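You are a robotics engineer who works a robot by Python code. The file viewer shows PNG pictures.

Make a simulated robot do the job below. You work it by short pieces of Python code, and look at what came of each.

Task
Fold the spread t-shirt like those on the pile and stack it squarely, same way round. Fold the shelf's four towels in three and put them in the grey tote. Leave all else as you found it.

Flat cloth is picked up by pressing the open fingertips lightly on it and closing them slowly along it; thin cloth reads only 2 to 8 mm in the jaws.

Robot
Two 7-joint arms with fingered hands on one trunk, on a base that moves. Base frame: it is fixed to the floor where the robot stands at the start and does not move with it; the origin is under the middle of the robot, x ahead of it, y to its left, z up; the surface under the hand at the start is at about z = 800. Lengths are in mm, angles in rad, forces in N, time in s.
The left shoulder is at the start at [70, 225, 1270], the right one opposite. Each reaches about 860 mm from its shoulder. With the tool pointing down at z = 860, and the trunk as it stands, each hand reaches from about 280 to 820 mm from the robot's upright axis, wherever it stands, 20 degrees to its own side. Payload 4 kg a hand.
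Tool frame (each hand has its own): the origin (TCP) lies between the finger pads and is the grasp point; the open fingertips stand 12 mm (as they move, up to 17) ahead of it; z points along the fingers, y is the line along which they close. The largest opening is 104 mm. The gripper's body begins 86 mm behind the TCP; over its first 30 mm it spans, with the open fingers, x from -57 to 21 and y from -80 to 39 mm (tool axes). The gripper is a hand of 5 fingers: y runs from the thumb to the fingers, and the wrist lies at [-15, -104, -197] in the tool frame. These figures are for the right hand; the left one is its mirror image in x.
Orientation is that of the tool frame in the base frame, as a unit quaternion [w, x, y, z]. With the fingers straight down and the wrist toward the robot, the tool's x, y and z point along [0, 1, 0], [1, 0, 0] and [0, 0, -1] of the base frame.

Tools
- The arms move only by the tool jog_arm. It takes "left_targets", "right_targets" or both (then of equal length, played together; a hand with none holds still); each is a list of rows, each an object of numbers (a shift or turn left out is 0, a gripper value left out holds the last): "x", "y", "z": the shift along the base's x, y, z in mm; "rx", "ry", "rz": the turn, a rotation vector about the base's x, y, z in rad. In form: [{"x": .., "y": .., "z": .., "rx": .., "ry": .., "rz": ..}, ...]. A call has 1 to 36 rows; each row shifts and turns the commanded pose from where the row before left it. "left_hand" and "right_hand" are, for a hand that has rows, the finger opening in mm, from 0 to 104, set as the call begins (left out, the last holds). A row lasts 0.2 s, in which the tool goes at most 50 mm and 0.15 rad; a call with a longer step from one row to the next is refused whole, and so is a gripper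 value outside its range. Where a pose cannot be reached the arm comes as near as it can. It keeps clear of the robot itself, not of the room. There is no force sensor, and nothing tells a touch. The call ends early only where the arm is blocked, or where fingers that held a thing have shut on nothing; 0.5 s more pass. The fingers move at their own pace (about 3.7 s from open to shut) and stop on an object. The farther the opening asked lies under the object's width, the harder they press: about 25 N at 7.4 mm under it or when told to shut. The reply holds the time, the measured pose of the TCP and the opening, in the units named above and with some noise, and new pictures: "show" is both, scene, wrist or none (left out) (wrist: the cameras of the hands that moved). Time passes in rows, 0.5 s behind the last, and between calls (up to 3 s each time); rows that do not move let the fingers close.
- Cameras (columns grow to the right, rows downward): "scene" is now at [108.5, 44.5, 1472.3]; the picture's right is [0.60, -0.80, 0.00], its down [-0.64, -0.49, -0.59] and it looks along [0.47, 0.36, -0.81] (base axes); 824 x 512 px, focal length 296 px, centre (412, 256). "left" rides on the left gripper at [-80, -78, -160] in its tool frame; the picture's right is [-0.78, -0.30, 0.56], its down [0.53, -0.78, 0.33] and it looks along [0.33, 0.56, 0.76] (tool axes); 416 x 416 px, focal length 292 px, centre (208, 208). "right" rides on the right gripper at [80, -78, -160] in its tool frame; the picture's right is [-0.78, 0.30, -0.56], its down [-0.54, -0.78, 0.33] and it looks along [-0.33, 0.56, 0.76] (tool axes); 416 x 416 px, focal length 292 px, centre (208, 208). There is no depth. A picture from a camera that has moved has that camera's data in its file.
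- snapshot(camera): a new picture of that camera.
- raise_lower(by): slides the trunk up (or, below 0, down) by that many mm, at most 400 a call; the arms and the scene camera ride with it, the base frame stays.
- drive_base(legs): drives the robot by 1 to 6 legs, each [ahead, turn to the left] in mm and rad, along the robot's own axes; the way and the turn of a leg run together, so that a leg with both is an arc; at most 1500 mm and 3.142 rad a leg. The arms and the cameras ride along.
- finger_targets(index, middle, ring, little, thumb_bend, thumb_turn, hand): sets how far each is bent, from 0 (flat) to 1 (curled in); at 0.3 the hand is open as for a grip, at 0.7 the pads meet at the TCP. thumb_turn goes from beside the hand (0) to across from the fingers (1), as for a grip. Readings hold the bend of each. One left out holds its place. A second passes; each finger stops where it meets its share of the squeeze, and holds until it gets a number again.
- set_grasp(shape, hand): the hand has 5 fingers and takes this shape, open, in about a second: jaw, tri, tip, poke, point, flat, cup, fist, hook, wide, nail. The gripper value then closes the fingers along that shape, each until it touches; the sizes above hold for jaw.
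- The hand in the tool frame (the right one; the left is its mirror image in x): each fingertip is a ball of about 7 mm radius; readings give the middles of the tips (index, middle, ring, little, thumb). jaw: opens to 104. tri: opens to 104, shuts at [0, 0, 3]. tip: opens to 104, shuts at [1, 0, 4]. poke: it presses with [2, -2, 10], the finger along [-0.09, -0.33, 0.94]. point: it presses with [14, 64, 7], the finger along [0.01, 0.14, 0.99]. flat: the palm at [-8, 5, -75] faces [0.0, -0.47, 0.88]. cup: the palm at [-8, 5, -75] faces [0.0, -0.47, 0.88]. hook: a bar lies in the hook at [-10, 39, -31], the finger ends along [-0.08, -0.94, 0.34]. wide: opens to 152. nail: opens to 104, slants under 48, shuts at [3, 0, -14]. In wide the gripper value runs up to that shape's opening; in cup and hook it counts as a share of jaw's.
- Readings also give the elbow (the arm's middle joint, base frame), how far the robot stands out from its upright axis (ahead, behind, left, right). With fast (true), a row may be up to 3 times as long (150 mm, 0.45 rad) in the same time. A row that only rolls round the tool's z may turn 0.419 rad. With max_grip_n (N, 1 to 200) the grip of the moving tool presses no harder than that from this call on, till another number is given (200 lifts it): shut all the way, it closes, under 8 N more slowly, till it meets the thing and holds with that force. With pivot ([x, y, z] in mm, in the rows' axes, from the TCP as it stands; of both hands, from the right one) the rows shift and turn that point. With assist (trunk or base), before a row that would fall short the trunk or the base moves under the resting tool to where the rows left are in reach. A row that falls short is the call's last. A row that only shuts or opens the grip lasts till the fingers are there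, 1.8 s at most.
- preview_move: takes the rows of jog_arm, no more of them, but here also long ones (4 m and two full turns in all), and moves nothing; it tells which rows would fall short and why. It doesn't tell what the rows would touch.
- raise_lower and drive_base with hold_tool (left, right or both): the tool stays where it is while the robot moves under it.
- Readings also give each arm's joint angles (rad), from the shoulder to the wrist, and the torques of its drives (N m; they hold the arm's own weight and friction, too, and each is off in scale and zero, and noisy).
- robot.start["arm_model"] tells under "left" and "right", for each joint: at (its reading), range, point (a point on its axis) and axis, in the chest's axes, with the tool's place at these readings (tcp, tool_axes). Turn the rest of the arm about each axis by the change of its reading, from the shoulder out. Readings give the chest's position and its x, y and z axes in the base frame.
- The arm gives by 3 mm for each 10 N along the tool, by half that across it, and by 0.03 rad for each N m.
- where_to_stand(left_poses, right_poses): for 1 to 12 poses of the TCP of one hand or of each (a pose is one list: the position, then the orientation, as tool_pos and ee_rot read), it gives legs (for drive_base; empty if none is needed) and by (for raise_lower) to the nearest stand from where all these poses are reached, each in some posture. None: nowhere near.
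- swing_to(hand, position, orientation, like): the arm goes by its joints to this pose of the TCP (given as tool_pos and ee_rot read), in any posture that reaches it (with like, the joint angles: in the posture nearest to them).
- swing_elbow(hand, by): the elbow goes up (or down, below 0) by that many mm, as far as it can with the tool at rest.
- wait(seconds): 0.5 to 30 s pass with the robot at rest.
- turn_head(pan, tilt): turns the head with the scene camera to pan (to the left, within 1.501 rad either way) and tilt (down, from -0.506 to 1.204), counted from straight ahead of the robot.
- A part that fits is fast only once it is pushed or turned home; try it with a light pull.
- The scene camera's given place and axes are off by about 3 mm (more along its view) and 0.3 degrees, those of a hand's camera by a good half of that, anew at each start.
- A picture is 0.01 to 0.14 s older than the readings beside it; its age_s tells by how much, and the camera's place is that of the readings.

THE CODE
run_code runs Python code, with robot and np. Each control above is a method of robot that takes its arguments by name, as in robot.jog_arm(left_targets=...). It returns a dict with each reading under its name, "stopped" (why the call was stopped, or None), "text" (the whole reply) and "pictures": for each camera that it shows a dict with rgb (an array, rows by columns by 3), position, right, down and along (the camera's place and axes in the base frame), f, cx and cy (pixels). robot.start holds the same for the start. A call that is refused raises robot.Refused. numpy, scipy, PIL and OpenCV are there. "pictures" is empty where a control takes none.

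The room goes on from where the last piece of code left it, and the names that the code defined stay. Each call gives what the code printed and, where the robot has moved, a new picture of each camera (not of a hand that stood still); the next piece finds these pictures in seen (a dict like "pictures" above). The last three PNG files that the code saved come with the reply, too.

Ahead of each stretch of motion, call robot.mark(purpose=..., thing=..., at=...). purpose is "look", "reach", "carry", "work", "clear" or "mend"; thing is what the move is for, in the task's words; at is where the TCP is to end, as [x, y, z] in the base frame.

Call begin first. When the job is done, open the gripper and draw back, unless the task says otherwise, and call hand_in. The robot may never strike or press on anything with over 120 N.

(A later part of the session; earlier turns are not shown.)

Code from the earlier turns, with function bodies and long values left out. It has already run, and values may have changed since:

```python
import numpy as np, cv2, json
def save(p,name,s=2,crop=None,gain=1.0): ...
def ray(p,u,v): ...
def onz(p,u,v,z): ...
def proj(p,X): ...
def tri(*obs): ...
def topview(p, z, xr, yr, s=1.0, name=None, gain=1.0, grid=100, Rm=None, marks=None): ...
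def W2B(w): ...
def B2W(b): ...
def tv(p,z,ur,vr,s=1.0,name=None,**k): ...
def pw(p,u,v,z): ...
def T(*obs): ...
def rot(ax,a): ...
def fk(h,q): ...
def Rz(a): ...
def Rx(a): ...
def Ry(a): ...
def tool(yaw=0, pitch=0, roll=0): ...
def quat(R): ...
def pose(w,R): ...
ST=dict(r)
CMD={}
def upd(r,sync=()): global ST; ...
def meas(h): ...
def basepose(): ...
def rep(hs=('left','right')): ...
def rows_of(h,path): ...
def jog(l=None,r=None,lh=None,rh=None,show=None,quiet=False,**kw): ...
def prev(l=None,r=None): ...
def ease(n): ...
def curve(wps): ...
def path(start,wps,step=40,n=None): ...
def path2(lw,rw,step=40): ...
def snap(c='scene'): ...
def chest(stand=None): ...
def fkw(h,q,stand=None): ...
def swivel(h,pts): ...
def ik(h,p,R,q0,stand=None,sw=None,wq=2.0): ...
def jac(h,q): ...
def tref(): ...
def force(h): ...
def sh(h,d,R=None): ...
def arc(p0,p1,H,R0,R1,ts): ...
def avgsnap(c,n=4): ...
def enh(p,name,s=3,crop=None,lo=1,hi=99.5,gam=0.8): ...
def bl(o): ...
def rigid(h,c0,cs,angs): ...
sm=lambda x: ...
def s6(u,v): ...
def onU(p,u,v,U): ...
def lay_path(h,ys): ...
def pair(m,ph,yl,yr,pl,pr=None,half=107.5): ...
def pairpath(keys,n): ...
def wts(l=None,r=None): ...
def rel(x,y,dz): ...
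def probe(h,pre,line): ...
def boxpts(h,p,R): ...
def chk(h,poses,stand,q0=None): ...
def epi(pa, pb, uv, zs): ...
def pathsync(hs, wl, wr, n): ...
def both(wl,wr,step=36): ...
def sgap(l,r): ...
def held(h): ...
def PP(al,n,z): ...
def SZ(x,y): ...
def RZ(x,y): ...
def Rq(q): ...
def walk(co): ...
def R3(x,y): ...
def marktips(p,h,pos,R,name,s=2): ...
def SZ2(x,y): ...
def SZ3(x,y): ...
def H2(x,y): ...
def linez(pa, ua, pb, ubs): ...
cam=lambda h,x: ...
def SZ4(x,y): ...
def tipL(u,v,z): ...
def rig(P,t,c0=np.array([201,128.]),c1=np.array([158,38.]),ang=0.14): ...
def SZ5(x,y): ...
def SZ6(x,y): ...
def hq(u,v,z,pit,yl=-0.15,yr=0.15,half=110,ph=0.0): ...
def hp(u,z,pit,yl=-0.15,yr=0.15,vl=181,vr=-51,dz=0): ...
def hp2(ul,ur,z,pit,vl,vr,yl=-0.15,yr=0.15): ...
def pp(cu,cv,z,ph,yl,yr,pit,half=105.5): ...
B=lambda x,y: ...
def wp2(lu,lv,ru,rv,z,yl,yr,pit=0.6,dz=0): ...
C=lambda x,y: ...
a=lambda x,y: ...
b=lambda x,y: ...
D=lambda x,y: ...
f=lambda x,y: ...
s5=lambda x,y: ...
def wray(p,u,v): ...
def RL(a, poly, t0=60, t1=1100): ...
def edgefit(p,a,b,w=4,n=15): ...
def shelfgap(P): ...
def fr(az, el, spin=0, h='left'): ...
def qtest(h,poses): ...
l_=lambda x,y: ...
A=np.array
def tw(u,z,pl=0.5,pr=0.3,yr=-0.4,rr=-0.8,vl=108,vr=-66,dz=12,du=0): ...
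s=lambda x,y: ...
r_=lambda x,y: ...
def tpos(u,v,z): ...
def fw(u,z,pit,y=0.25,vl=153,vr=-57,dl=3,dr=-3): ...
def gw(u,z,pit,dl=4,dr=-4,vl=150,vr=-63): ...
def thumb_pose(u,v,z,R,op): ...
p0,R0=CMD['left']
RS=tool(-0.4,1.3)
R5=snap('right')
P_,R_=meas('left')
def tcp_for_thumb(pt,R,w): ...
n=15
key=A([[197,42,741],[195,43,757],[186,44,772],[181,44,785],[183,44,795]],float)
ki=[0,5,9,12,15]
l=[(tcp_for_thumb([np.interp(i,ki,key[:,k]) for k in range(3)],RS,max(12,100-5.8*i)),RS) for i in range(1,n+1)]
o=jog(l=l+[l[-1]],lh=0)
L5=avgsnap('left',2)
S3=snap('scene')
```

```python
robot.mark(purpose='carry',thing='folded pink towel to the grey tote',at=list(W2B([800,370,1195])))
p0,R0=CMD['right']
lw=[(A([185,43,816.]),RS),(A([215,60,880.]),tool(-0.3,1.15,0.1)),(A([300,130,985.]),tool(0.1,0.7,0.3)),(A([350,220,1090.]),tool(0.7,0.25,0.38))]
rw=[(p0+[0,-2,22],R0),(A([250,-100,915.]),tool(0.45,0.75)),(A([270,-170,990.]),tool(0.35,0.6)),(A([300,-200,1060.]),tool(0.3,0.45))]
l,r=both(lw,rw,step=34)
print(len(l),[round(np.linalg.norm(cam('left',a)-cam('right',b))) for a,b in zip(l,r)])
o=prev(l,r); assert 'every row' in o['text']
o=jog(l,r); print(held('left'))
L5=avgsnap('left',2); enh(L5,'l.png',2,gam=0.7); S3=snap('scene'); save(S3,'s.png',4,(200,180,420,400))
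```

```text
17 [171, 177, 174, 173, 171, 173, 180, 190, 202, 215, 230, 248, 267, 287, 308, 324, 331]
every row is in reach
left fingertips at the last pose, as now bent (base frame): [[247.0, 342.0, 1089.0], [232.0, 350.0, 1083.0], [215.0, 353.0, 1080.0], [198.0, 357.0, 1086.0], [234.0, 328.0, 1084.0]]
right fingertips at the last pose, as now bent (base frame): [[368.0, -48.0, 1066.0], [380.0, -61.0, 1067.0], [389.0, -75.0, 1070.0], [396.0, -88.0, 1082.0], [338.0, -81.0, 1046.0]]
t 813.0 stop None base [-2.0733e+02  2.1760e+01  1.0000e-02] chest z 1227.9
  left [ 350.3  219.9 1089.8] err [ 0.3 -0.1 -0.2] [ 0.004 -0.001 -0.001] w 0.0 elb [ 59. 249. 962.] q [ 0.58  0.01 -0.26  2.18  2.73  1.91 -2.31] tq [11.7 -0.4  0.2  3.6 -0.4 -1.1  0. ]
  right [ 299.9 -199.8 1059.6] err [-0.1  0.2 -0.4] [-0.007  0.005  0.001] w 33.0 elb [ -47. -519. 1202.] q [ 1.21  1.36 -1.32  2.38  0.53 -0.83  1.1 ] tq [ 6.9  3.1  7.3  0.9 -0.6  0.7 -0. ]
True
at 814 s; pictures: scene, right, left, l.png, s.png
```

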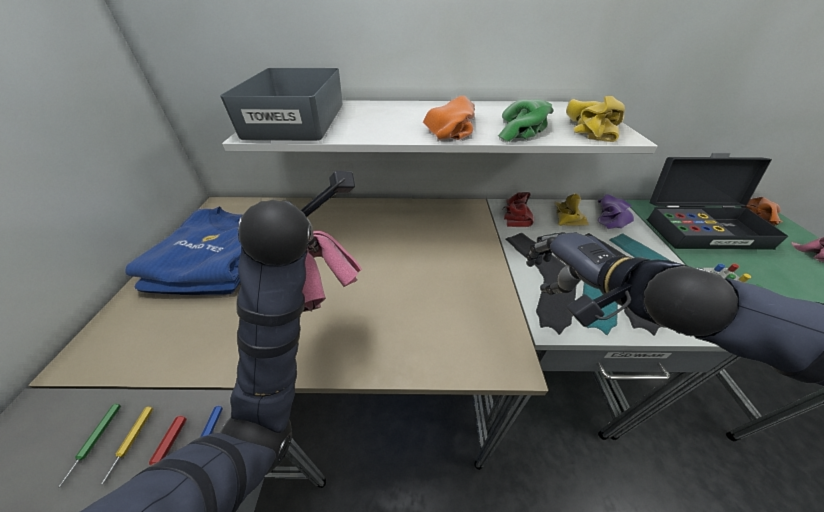

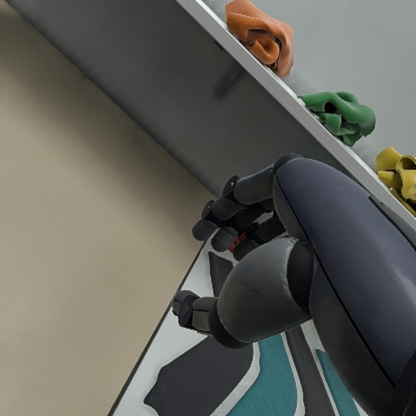

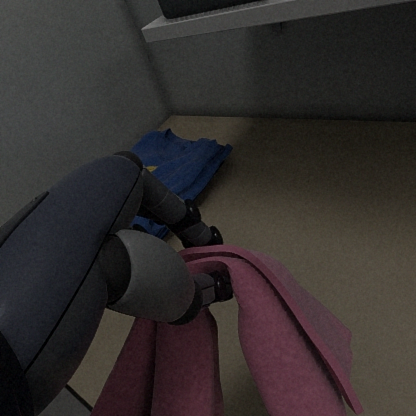

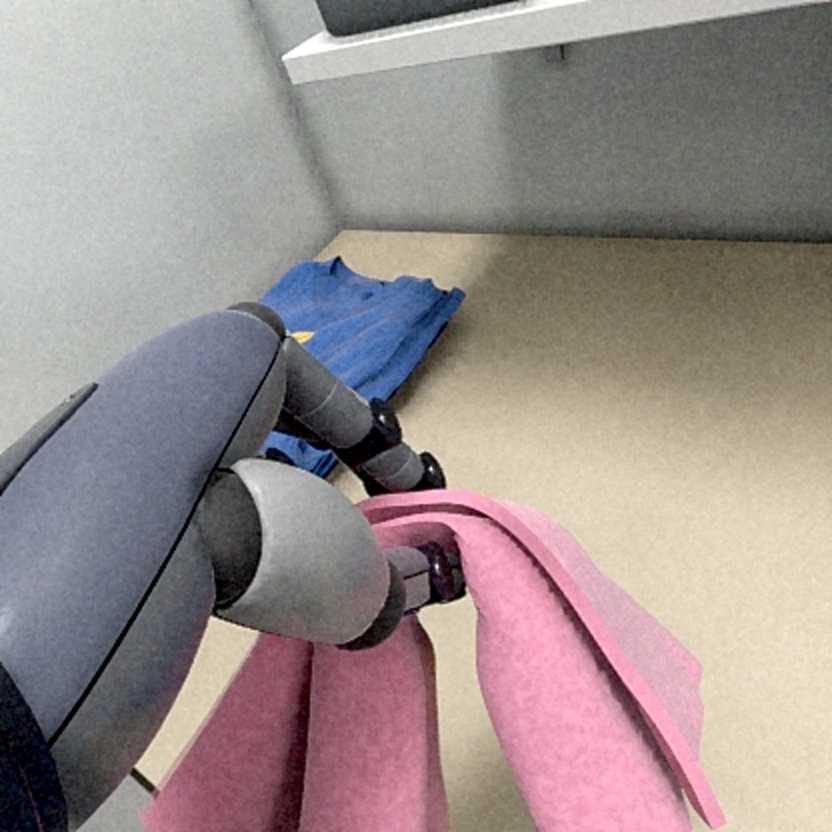

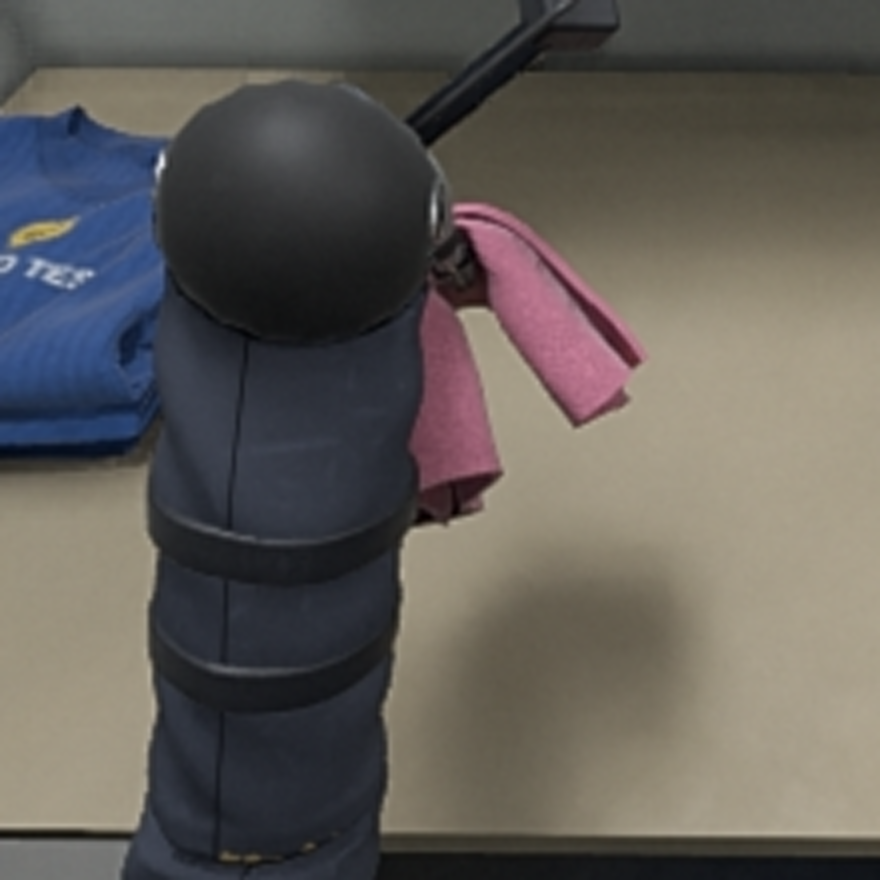

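```python
s=lambda x,y:(S3,200+x/4,180+y/4)
print('flap corner',T(s(647,357),(L5,361,411)),'fold2 corner',T(s(630,400),(L5,352,335)))
for z in (980,1000,1020,1040): print(z,[np.round(pw(*s(*q),z)) for q in [(575,425),(500,470),(480,510),(420,520)]])
P_,R_=meas('left'); print(P_,np.round(R_,2))
```

```text
flap corner (array([ 318. ,  123. , 1047.5]), [0.9, 0.9]) fold2 corner (array([395.2, 148.3, 936.9]), [7.1, 7.1])
980 [array([335., 170., 980.]), array([305., 202., 980.]), array([280., 206., 980.]), array([274., 234., 980.])]
1000 [array([ 317.,  163., 1000.]), array([ 288.,  194., 1000.]), array([ 265.,  198., 1000.]), array([ 259.,  225., 1000.])]
1020 [array([ 300.,  157., 1020.]), array([ 272.,  187., 1020.]), array([ 250.,  190., 1020.]), array([ 244.,  216., 1020.])]
1040 [array([ 282.,  151., 1040.]), array([ 256.,  179., 1040.]), array([ 234.,  183., 1040.]), array([ 229.,  207., 1040.])]
[ 350.33618183  219.86589026 1089.8       ] [[-0.6   0.68  0.42]
 [ 0.71  0.69 -0.11]
 [-0.37  0.23 -0.9 ]]
at 814 s; pictures: none, as the robot has not moved
```

```python
S=snap('scene'); L=snap('left'); Rr=snap('right')
save(S,'s.png',2)
enh(L,'l.png',2)
save(Rr,'r.png',2)
```

```text
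at 814 s; pictures: s.png, l.png, r.png
```

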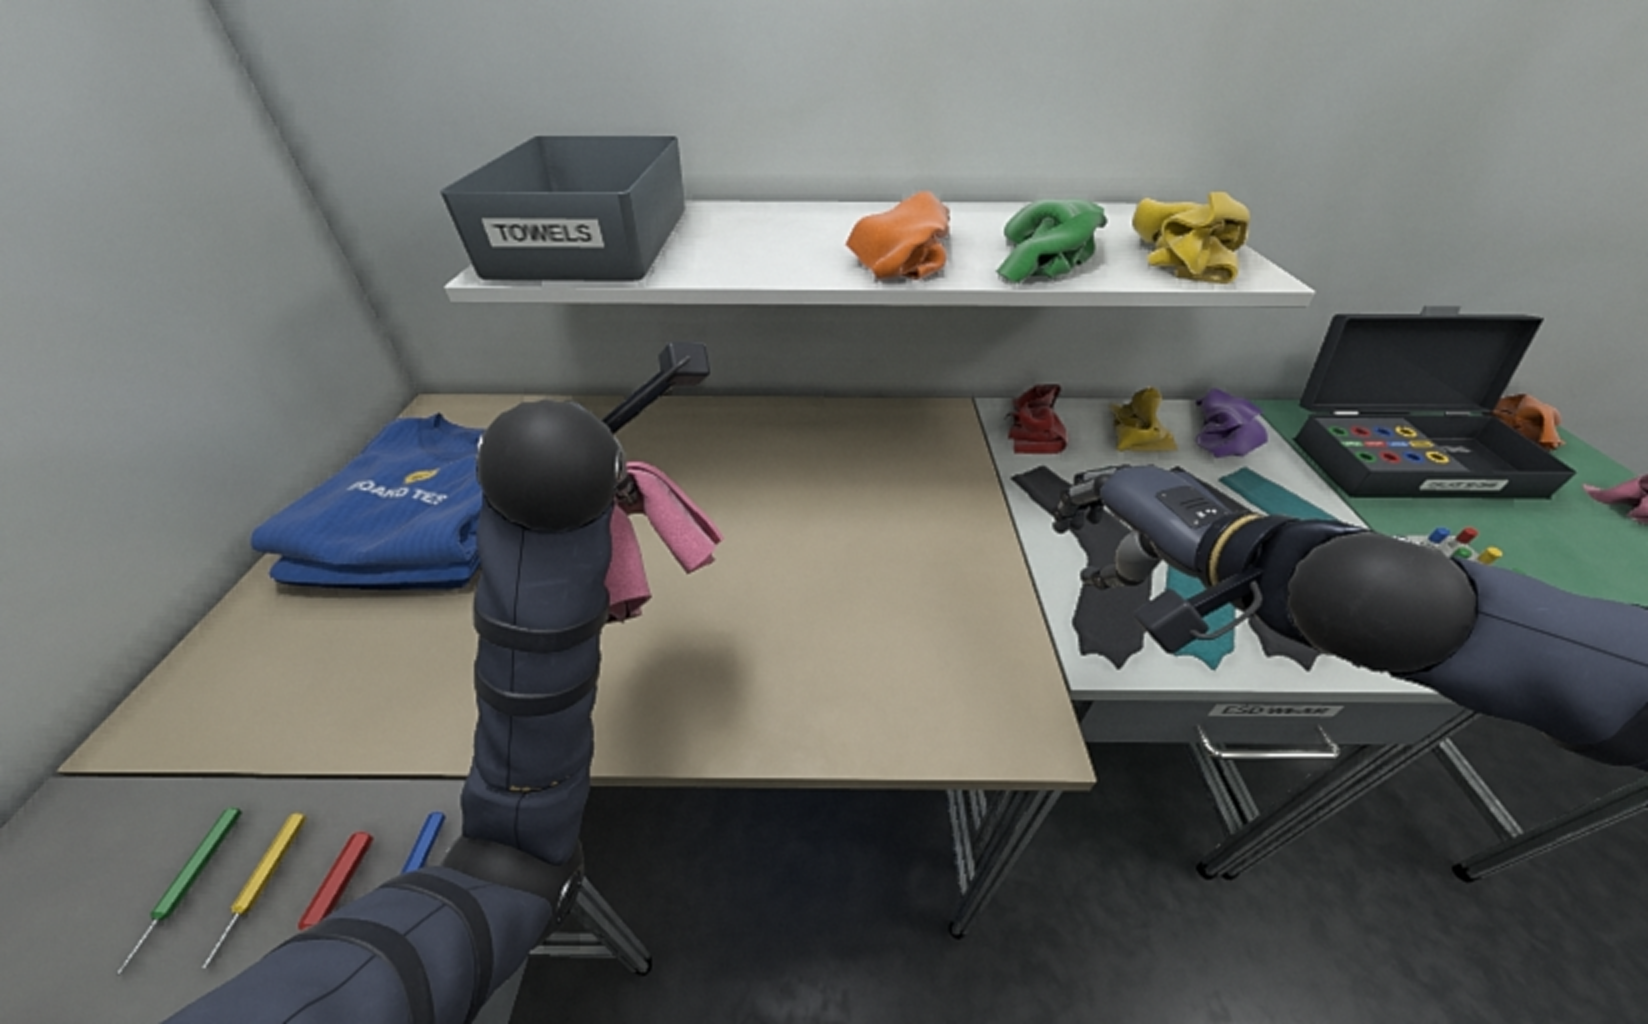

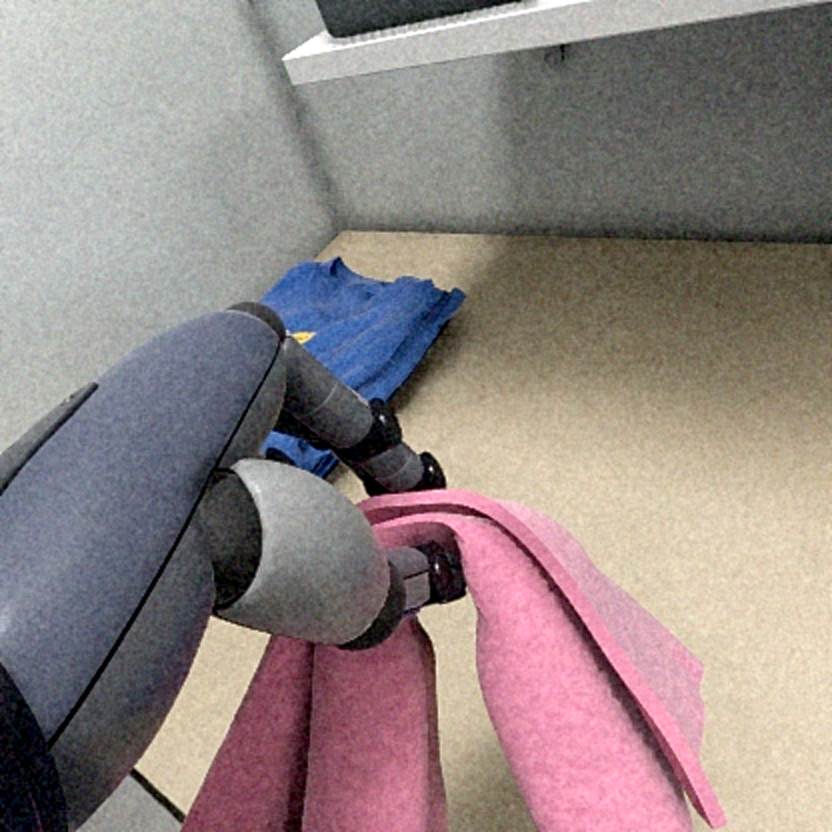

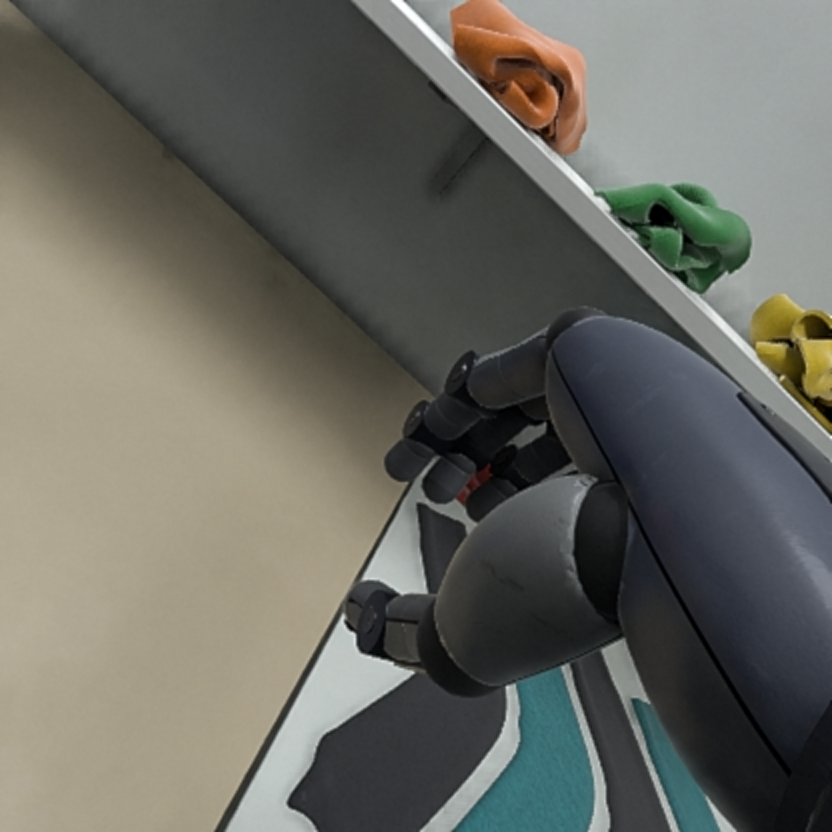

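```python
rep()
RLp=tool(-0.4,1.15)@Rz(0.5)
print(RLp.round(2))
RLp2=tool(-0.4,1.15)@Rz(-0.5)
print(RLp2.round(2))
Rl=CMD['left'][1]; pl=CMD['left'][0]
for X in [(318,123,1047),(310,160,1005),(395,148,940),(280,210,1000)]:
    print((Rl.T@(A(X)-pl)).round())
print(robot.start['arm_model']['left'])
```

```text
t 813.0 stop None base [-2.0733e+02  2.1760e+01  1.0000e-02] chest z 1227.9
  left [ 350.3  219.9 1089.8] err [ 0.3 -0.1 -0.2] [ 0.004 -0.001 -0.001] w 0.0 elb [ 59. 249. 962.] q [ 0.58  0.01 -0.26  2.18  2.73  1.91 -2.31] tq [11.7 -0.4  0.2  3.6 -0.4 -1.1  0. ]
  right [ 299.9 -199.8 1059.6] err [-0.1  0.2 -0.4] [-0.007  0.005  0.001] w 33.0 elb [ -47. -519. 1202.] q [ 1.21  1.36 -1.32  2.38  0.53 -0.83  1.1 ] tq [ 6.9  3.1  7.3  0.9 -0.6  0.7 -0. ]
[[ 0.52  0.14  0.84]
 [ 0.73 -0.58 -0.36]
 [ 0.44  0.8  -0.41]]
[[ 0.16  0.52  0.84]
 [ 0.88  0.3  -0.36]
 [-0.44  0.8  -0.41]]
[-34. -99.  36.]
[ 13. -88.  67.]
[-22. -54. 162.]
[ 68. -75.  53.]
{'at': [0.72222, 1.92562, 0.1412, 2.19894, 1.98758, -1.53484, 0.62989], 'range': [[-1.15192, 2.96706], [-0.40143, 2.56563], [-2.56563, 2.56563], [0.03491, 2.51327], [-2.86234, 2.86234], [-2.00713, 2.00713], [-3.00197, 3.00197]], 'point': [[69.8, 154.8, 0.1], [69.8, 224.8, 0.1], [47.1, 317.6, 25.9], [7.2, 533.2, 101.2], [77.2, 489.3, 159.6], [217.4, 364.8, 255.8], [250.5, 364.6, 211.9]], 'axis': [[0.0, -1.0, -0.0002], [0.7502, -0.0001, 0.6612], [0.2297, -0.9377, -0.2608], [0.7194, 0.344, -0.6035], [-0.6654, 0.5906, -0.4565], [-0.4735, -0.8067, -0.3535], [-0.6006, 0.0022, 0.7995]], 'slides': [False, False, False, False, False, False, False], 'tcp': [321.5, 349.4, 58.4], 'tool_axes': [[0.0031, 1.0, -0.0004], [1.0, -0.0031, -0.0015], [-0.0015, -0.0004, -1.0]]}
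at 814 s; pictures: none, as the robot has not moved
```

```python
def RZX(z,x):
    z=A(z,float);z/=np.linalg.norm(z);x=A(x,float);x-=z*(x@z);x/=np.linalg.norm(x);return np.stack([x,np.cross(z,x),z],1)
for z in [(0.2,0.95,0.25),(0.3,0.9,0.35),(0.3,0.95,0.1)]:
    Rg=RZX(z,(-0.73,0.05,0.68))
    g=A([355,165,1010.])
    pre=g-Rg[:,2]*90
    r=path('right',[(pre,Rg),(g,Rg)],45)
    print(z,len(r),qtest('right',r),'wrist',(g+Rg@A([-15,-104,-197])).round(),'cam',cam('right',(g,Rg)).round(),'lcam',cam('left',CMD['left']).round())
    prev(None,r)
```

```text
(0.2, 0.95, 0.25) 15 (0.1, array([ 0.32, -0.21, -0.4 ,  1.09, -0.42,  0.84,  1.49])) wrist [261.  12. 878.] cam [214.  37. 968.] lcam [ 277.  127. 1246.]
every row is in reach
right fingertips at the last pose, as now bent (base frame): [[275.0, 291.0, 1032.0], [287.0, 296.0, 1021.0], [300.0, 297.0, 1009.0], [313.0, 290.0, 997.0], [245.0, 294.0, 993.0]]
(0.3, 0.9, 0.35) 15 (0.1, array([ 0.27, -0.39, -0.17,  1.02, -0.58,  0.97,  1.45])) wrist [246.  37. 863.] cam [201.  58. 955.] lcam [ 277.  127. 1246.]
every row is in reach
right fingertips at the last pose, as now bent (base frame): [[276.0, 288.0, 1031.0], [288.0, 292.0, 1021.0], [300.0, 294.0, 1008.0], [313.0, 286.0, 995.0], [245.0, 298.0, 994.0]]
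(0.3, 0.95, 0.1) 14 (0.0, array([ 0.23, -0.21, -0.38,  1.3 , -0.61,  0.6 ,  1.55])) wrist [240.   5. 906.] cam [201.  47. 994.] lcam [ 277.  127. 1246.]
every row is in reach
right fingertips at the last pose, as now bent (base frame): [[275.0, 293.0, 1031.0], [288.0, 295.0, 1020.0], [300.0, 294.0, 1008.0], [314.0, 284.0, 998.0], [245.0, 293.0, 992.0]]
at 814 s; pictures: scene
```

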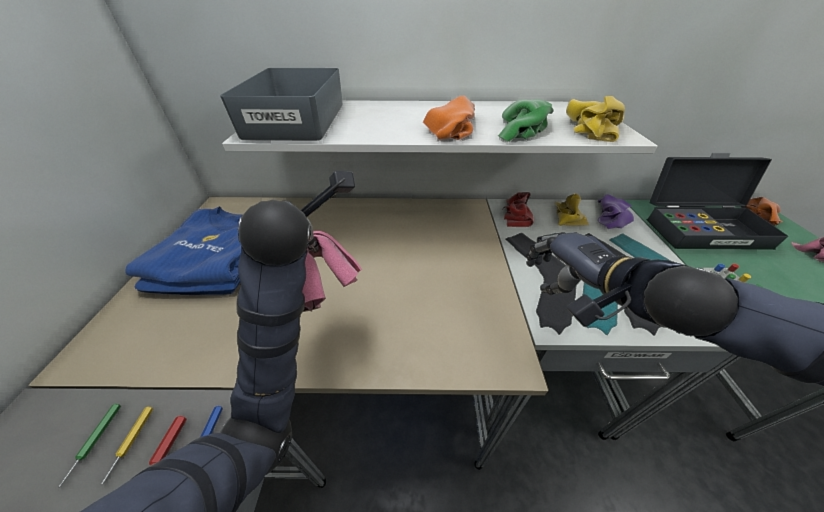

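```python
pL=A([375,110,1090.]);RL1=tool(0.4,0.25,0.38)
Rg=Rz(-0.3)@RZX((0.25,0.93,0.22),(-0.73,0.05,0.68))
g=pL+Rz(-0.3)@A([5,-55,-80.])
pre=g-Rg[:,2]*100
l,r=both([(pL,RL1)],[(pre,Rg)],42)
print(len(l),qtest('left',l),qtest('right',r),g.round(),pre.round(),'wrist',(pre+Rg@A([-15,-104,-197])).round(),'cam',cam('right',(pre,Rg)).round(),'lcam',cam('left',(pL,RL1)).round())
o=prev(l,r)
```

```text
12 (0.0, array([ 0.63, -0.1 , -0.37,  2.05,  2.85,  1.8 , -2.34])) (116.9, array([ 0.6 ,  0.66, -1.46,  1.89, -1.57, -1.18,  3.  ])) [ 364.   56. 1010.] [312. -26. 988.] wrist [ 167. -140.  861.] cam [134. -99. 952.] lcam [ 278.   43. 1246.]
every row is in reach
left fingertips at the last pose, as now bent (base frame): [[311.0, 245.0, 1090.0], [305.0, 255.0, 1085.0], [284.0, 263.0, 1080.0], [271.0, 276.0, 1086.0], [293.0, 237.0, 1082.0]]
right fingertips at the last pose, as now bent (base frame): [[309.0, 94.0, 1009.0], [322.0, 94.0, 998.0], [334.0, 90.0, 986.0], [345.0, 79.0, 974.0], [281.0, 106.0, 970.0]]
at 814 s; pictures: scene
```

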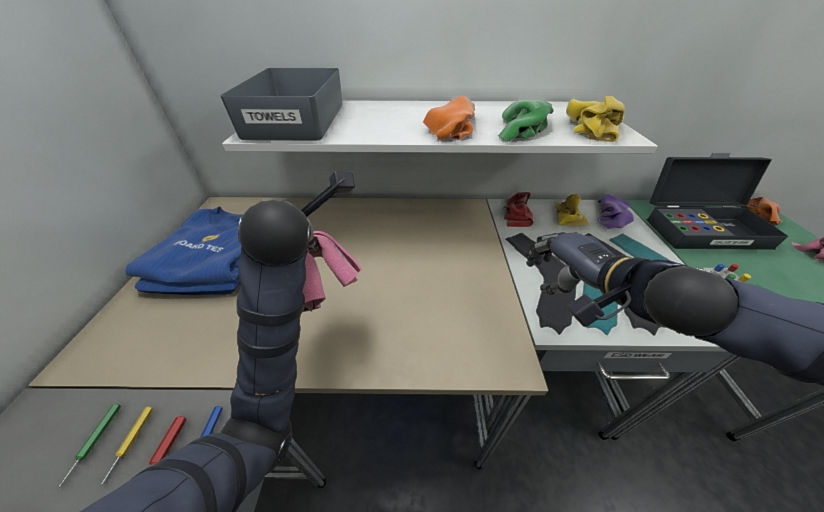

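```python
robot.mark(purpose='mend',thing='folded pink towel',at=list(W2B(pre+A([0,0,130]))))
o=robot.raise_lower(by=130);upd(o);rep()
dz=ST['chest position'][2]-1227.9
print(dz)
upd(o,('left','right'))
pL=A([375,110,1090.+dz]);g=pL+Rz(-0.3)@A([5,-55,-80.]);pre=g-Rg[:,2]*100
l,r=both([(pL,RL1)],[(pre,Rg)],42)
o=prev(l,r)
if 'every row' in o['text']:
    jog(l,r,rh=90)
    robot.wait(seconds=1.5)
    S=snap('scene');L=snap('left');Rr=snap('right')
    save(S,'s.png',3,(250,120,600,400));enh(L,'l.png',2);save(Rr,'r.png',2)
```

```text
t 816.0 stop None base [-2.0733e+02  2.1760e+01  1.0000e-02] chest z 1357.7
  left [ 350.7  219.8 1219.6] err [  0.7  -0.2 129.6] [ 0.006 -0.002 -0.001] w 0.0 elb [  59.  249. 1092.] q [ 0.58  0.01 -0.26  2.18  2.72  1.91 -2.31] tq [12.1 -1.1  0.6  3.9 -0.3 -0.9  0. ]
  right [ 300.1 -200.  1188.3] err [1.000e-01 0.000e+00 1.283e+02] [-0.005  0.005  0.002] w 33.0 elb [ -47. -520. 1335.] q [ 1.25  1.37 -1.37  2.38  0.52 -0.82  1.11] tq [ 7.3  2.4  7.3  0.7 -0.5  0.5 -0.1]
129.79999999999995
every row is in reach
left fingertips at the last pose, as now bent (base frame): [[310.0, 245.0, 1220.0], [303.0, 254.0, 1215.0], [283.0, 263.0, 1210.0], [270.0, 276.0, 1216.0], [292.0, 236.0, 1212.0]]
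right fingertips at the last pose, as now bent (base frame): [[309.0, 93.0, 1140.0], [322.0, 94.0, 1129.0], [334.0, 90.0, 1117.0], [344.0, 79.0, 1105.0], [281.0, 106.0, 1102.0]]
t 820.8 stop None base [-2.0733e+02  2.1760e+01  1.0000e-02] chest z 1357.7
  left [ 374.5  109.8 1219.9] err [-0.5 -0.2  0.1] [0.001 0.001 0.   ] w 0.0 elb [  72.  215. 1104.] q [ 0.63 -0.09 -0.38  2.05  2.86  1.8  -2.33] tq [12.3 -3.   0.6  4.5 -0.3 -1.   0. ]
  right [ 310.3  -26.3 1118.7] err [-1.3  0.2  1.2] [ 0.005  0.001 -0.004] w 90.2 elb [-107. -282. 1038.] q [ 0.02  0.28 -0.5   1.59  0.31  0.74  0.95] tq [ 5.8  0.6  2.7  4.9 -0.1  0.9 -0.1]
at 822 s; pictures: scene, right, left, s.png, l.png, r.png
```

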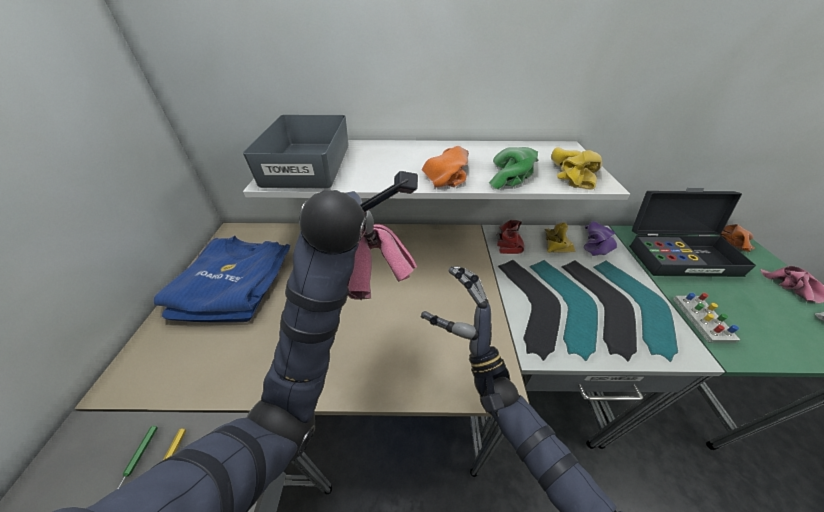

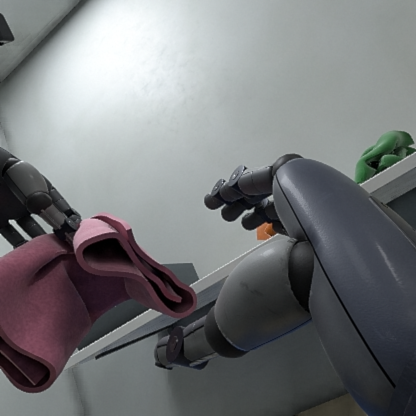

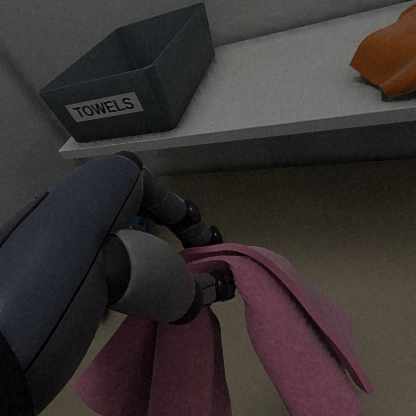

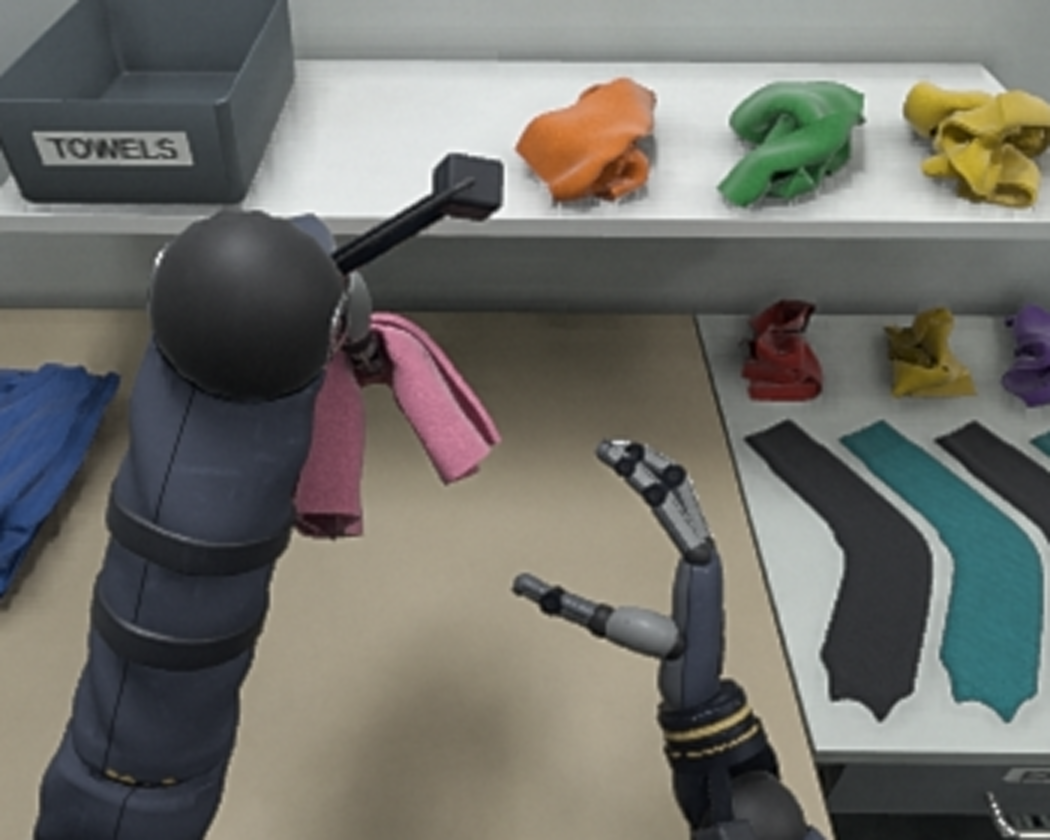

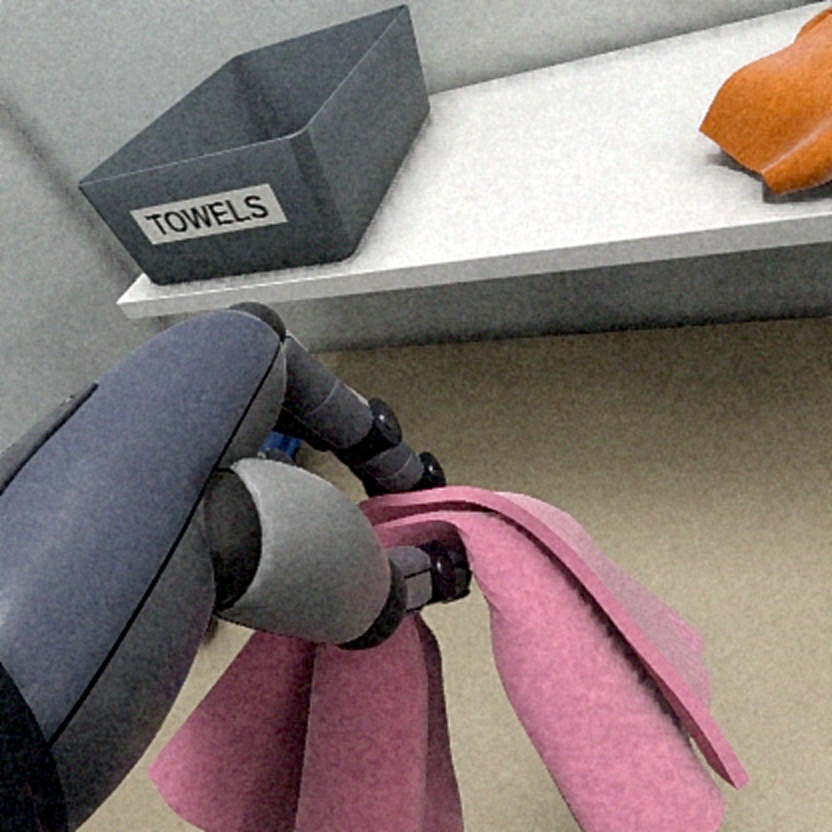

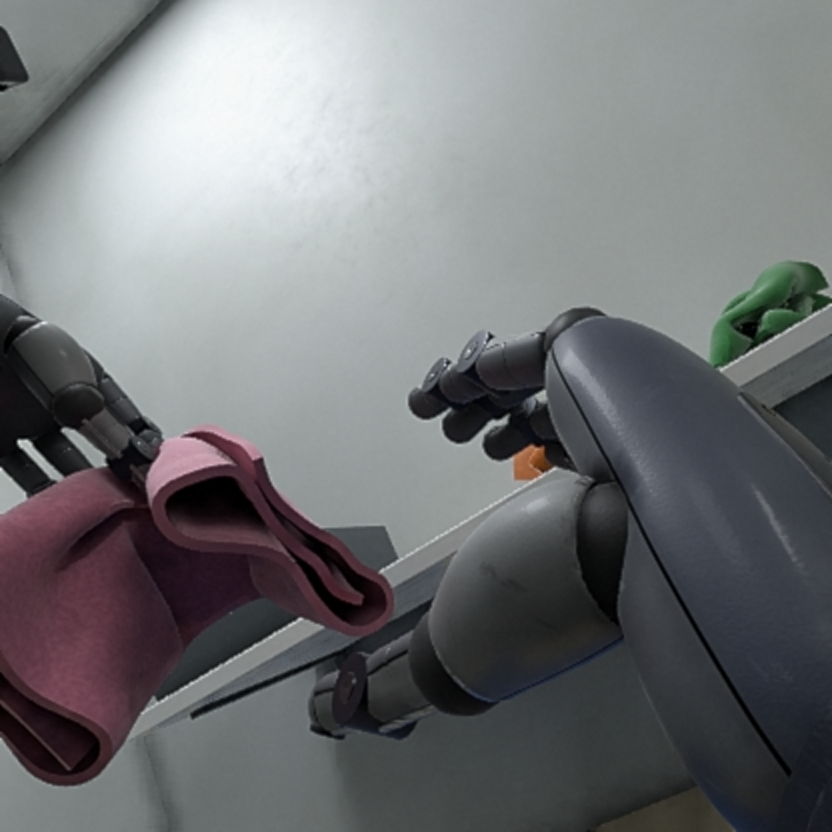

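```python
save(Rr,'r.png',5,(40,190,230,350),gain=1.4)
save(S,'s.png',10,(345,210,435,310))
print('outer corner',T((S,416,266.7),(L,371,391.5),(Rr,129,229)))
print('fold1',T((S,399,280.7),(Rr,77,256)))
print('fold2', RL((Rr,196,302),[(S,409,276.7),(S,412,268)]))
for t in (230,250,270,290,310,330):
    o_,d=wray(Rr,196,302);X=o_+d*t;print(t,X.round(),np.round(proj(S,W2B(X)),1),np.round(proj(L,W2B(X)),1))
```

```text
outer corner (array([ 324.8,   21.8, 1176.6]), [2.2, 0.2, 2.4])
fold1 (array([ 295.8,   52.8, 1168.8]), [2.0, 2.0])
fold2 (array([ 389.,   29., 1106.]), 0.1)
230 [ 338.    4. 1101.] [423.4 288.4] [386.9 402.6]
250 [ 355.   13. 1103.] [419.2 281.5] [370.3 372.6]
270 [ 373.   21. 1104.] [415.1 274.9] [355.5 346. ]
290 [ 391.   30. 1106.] [411.1 268.6] [342.4 322.2]
310 [ 409.   39. 1107.] [407.3 262.5] [330.5 300.9]
330 [ 427.   48. 1109.] [403.6 256.5] [319.9 281.7]
at 822 s; pictures: r.png, s.png
```

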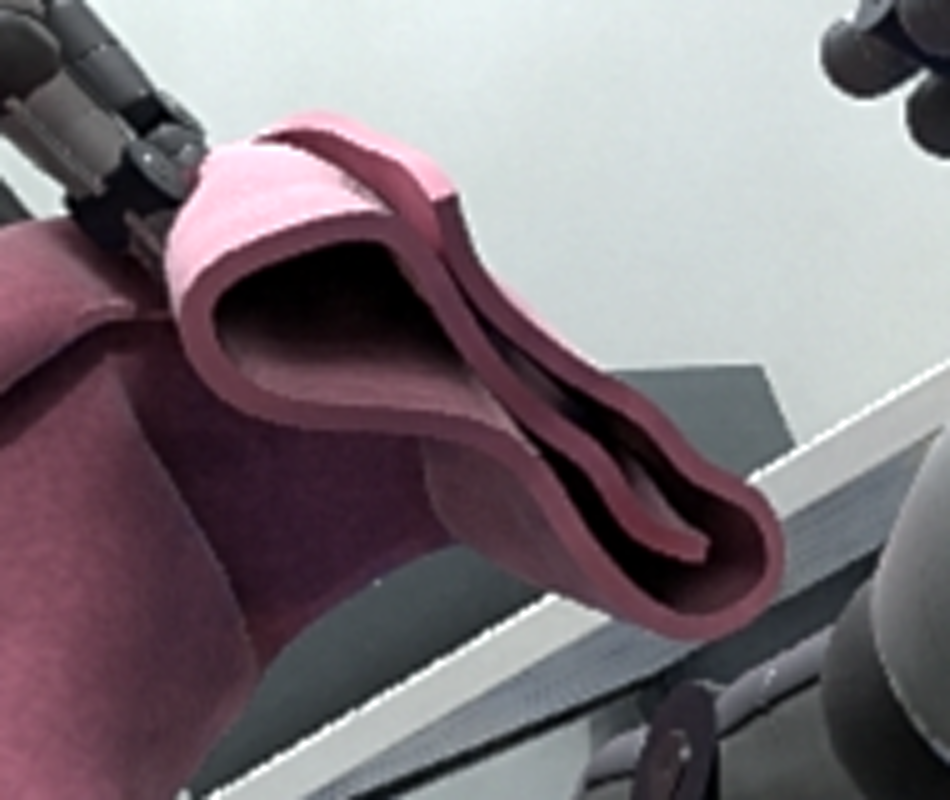

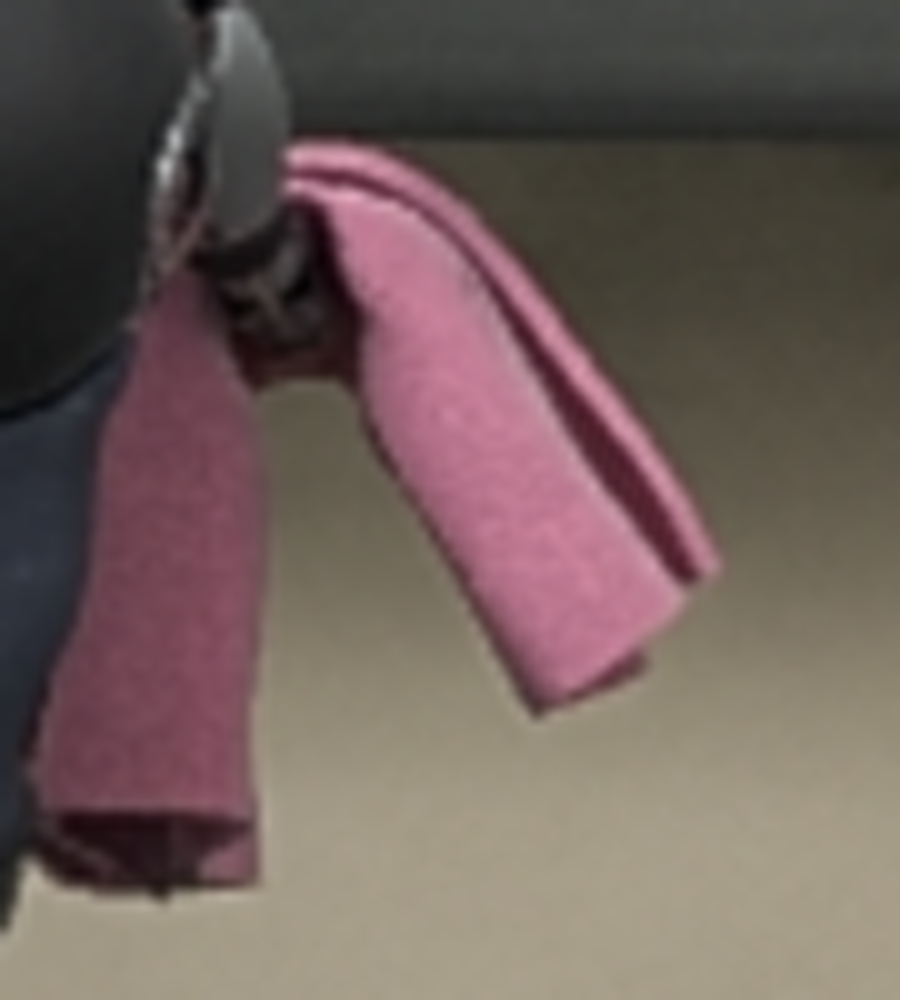

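```python
o_,d=wray(Rr,149,272)
for t in (235,245,255,265): print(t,(o_+d*t).round())
Rg=RZX((0.6,0.72,0.34),(-0.70,0.2,0.68))
g=A([360,52,1157.])
r=path('right',[(g-Rg[:,2]*50,Rg),(g,Rg)],30)
o=prev(None,r)
if 'every row' in o['text']:
    jog(None,r,rh=70)
    S=snap('scene');L=snap('left');Rr=snap('right')
    save(S,'s.png',6,(330,190,500,350));enh(L,'l.png',2);save(Rr,'r.png',2,gain=1.3)
```

```text
235 [ 326.   23. 1137.]
245 [ 334.   29. 1139.]
255 [ 342.   34. 1142.]
265 [ 351.   39. 1144.]
every row is in reach
right fingertips at the last pose, as now bent (base frame): [[342.0, 168.0, 1196.0], [354.0, 169.0, 1184.0], [365.0, 166.0, 1171.0], [371.0, 151.0, 1155.0], [278.0, 213.0, 1126.0]]
t 823.9 stop None base [-2.0733e+02  2.1760e+01  1.0000e-02] chest z 1357.7
  right [ 358.7   51.9 1158. ] err [-1.3 -0.1  1. ] [ 0.002  0.002 -0.003] w 70.6 elb [ -63. -182. 1035.] q [ 0.16 -0.03 -0.52  1.42  0.38  0.76  0.74] tq [ 8.3 -3.9  1.6  4.9 -0.3  0.8 -0.1]
at 824 s; pictures: scene, right, s.png, l.png, r.png
```

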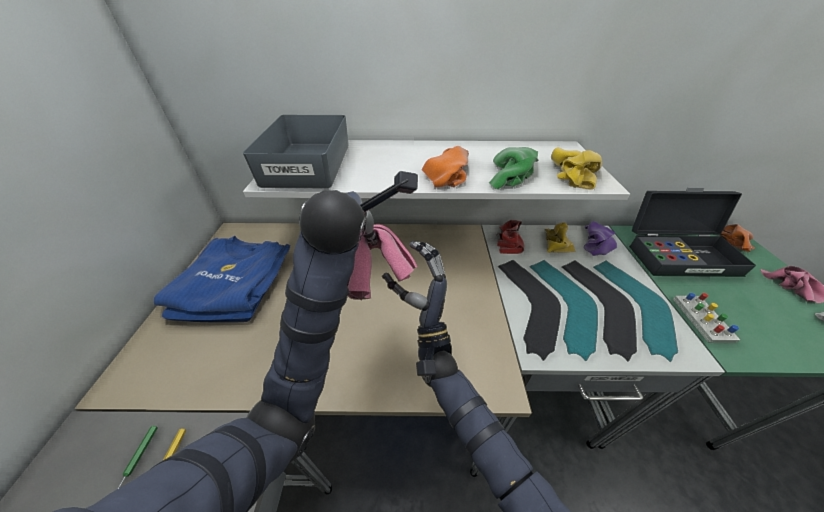

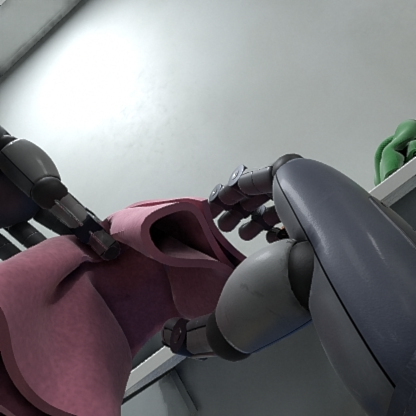

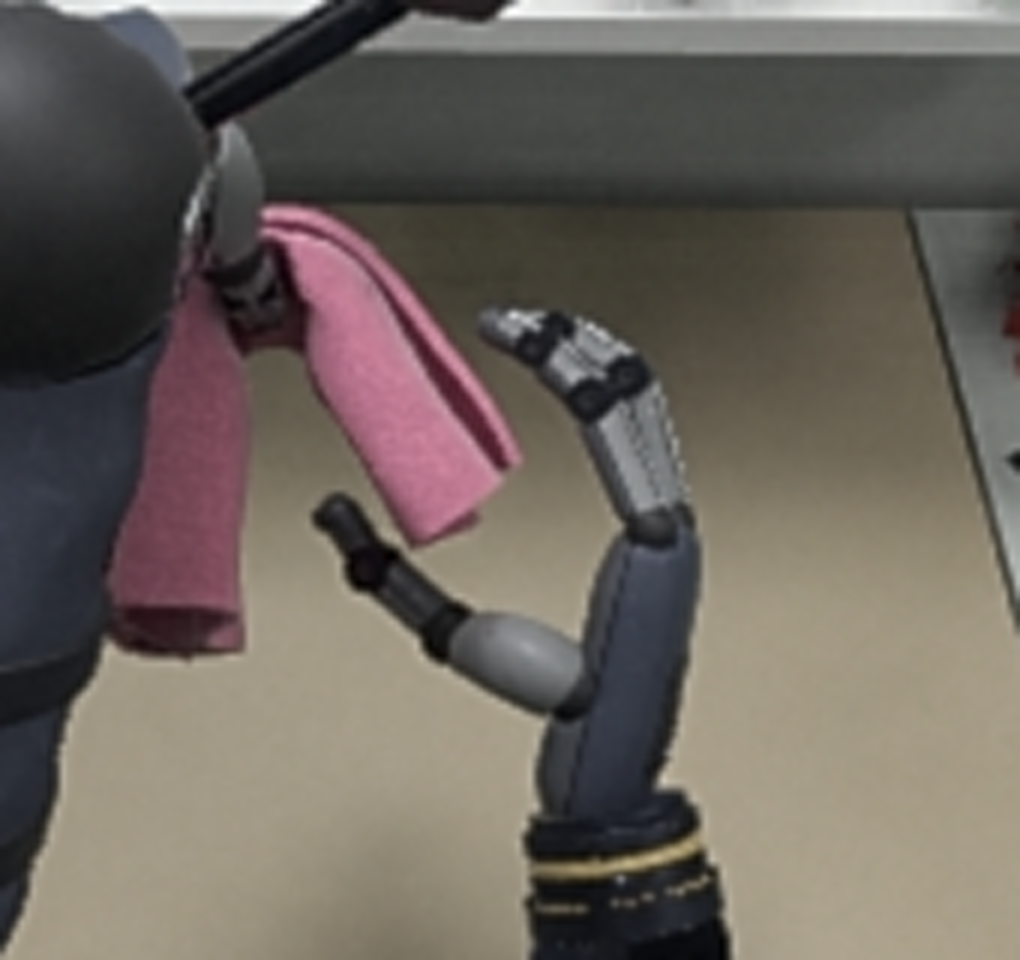

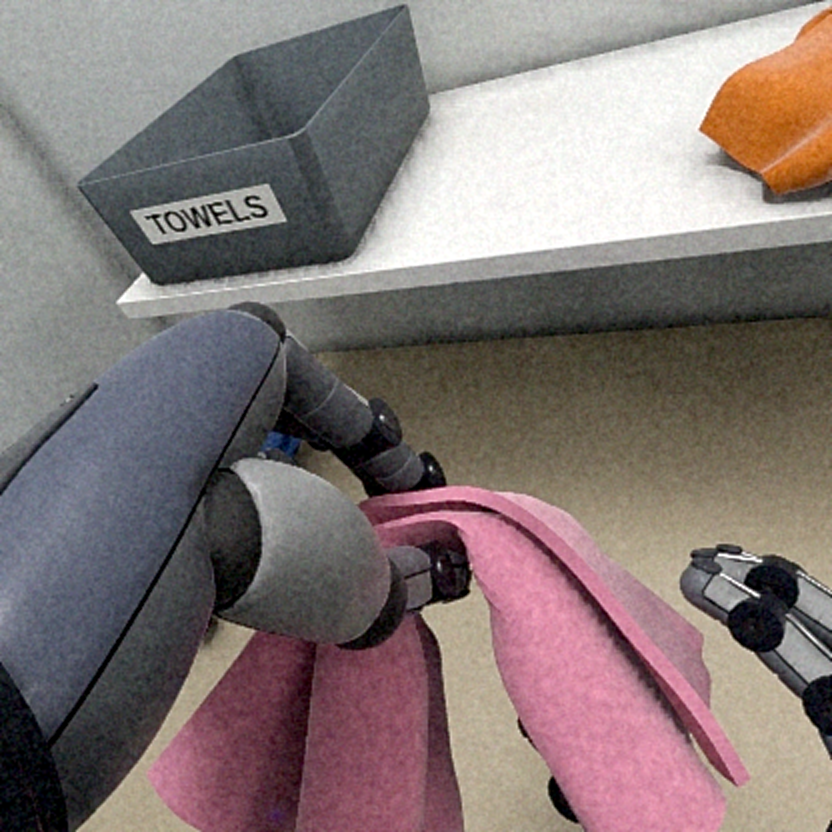

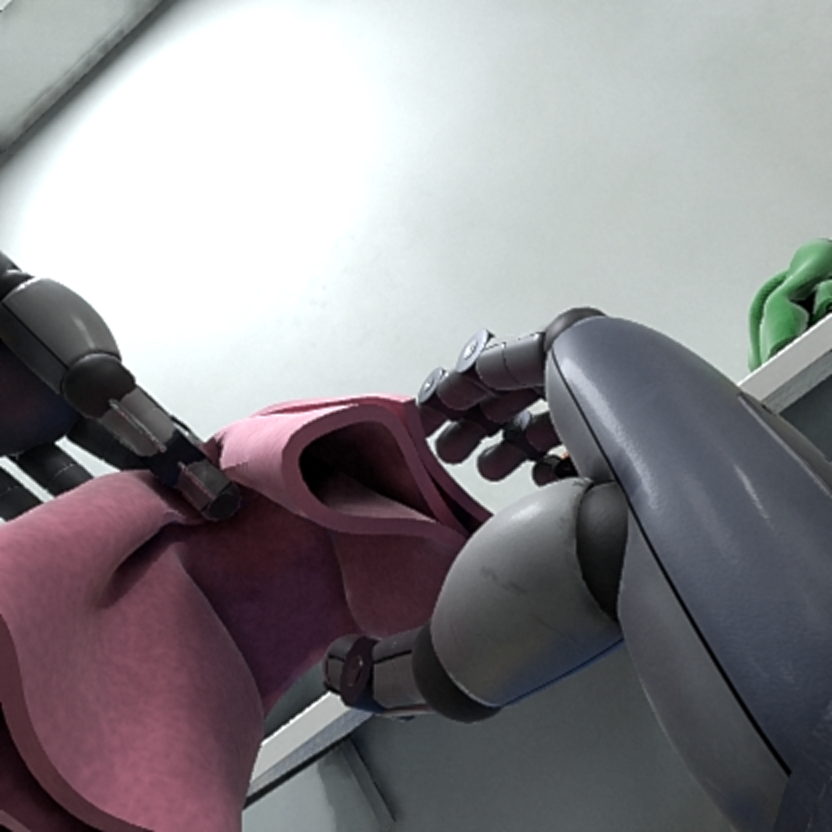

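```python
jog(None,[CMD['right']]*3,rh=0)
print(ST['right_fingertips'],held('right'))
S=snap('scene');L=snap('left');Rr=snap('right')
save(S,'s.png',6,(330,190,500,350));enh(L,'l.png',2);save(Rr,'r.png',2,gain=1.3)
```

```text
t 828.3 stop None base [-2.0733e+02  2.1760e+01  1.0000e-02] chest z 1357.7
  right [ 359.2   51.9 1157.8] err [-0.8 -0.1  0.8] [ 0.002  0.004 -0.004] w 0.0 elb [ -62. -181. 1035.] q [ 0.16 -0.03 -0.52  1.41  0.38  0.76  0.74] tq [ 7.4 -3.6  1.3  5.1 -0.3  0.8 -0.1]
[[5.9, 2.9, 3.6], [-6.8, 3.5, 5.2], [-27.1, -1.1, 0.4], [-42.9, 39.9, -12.1], [0.0, -15.0, 3.5]] True
at 828 s; pictures: scene, right, s.png, l.png, r.png
```

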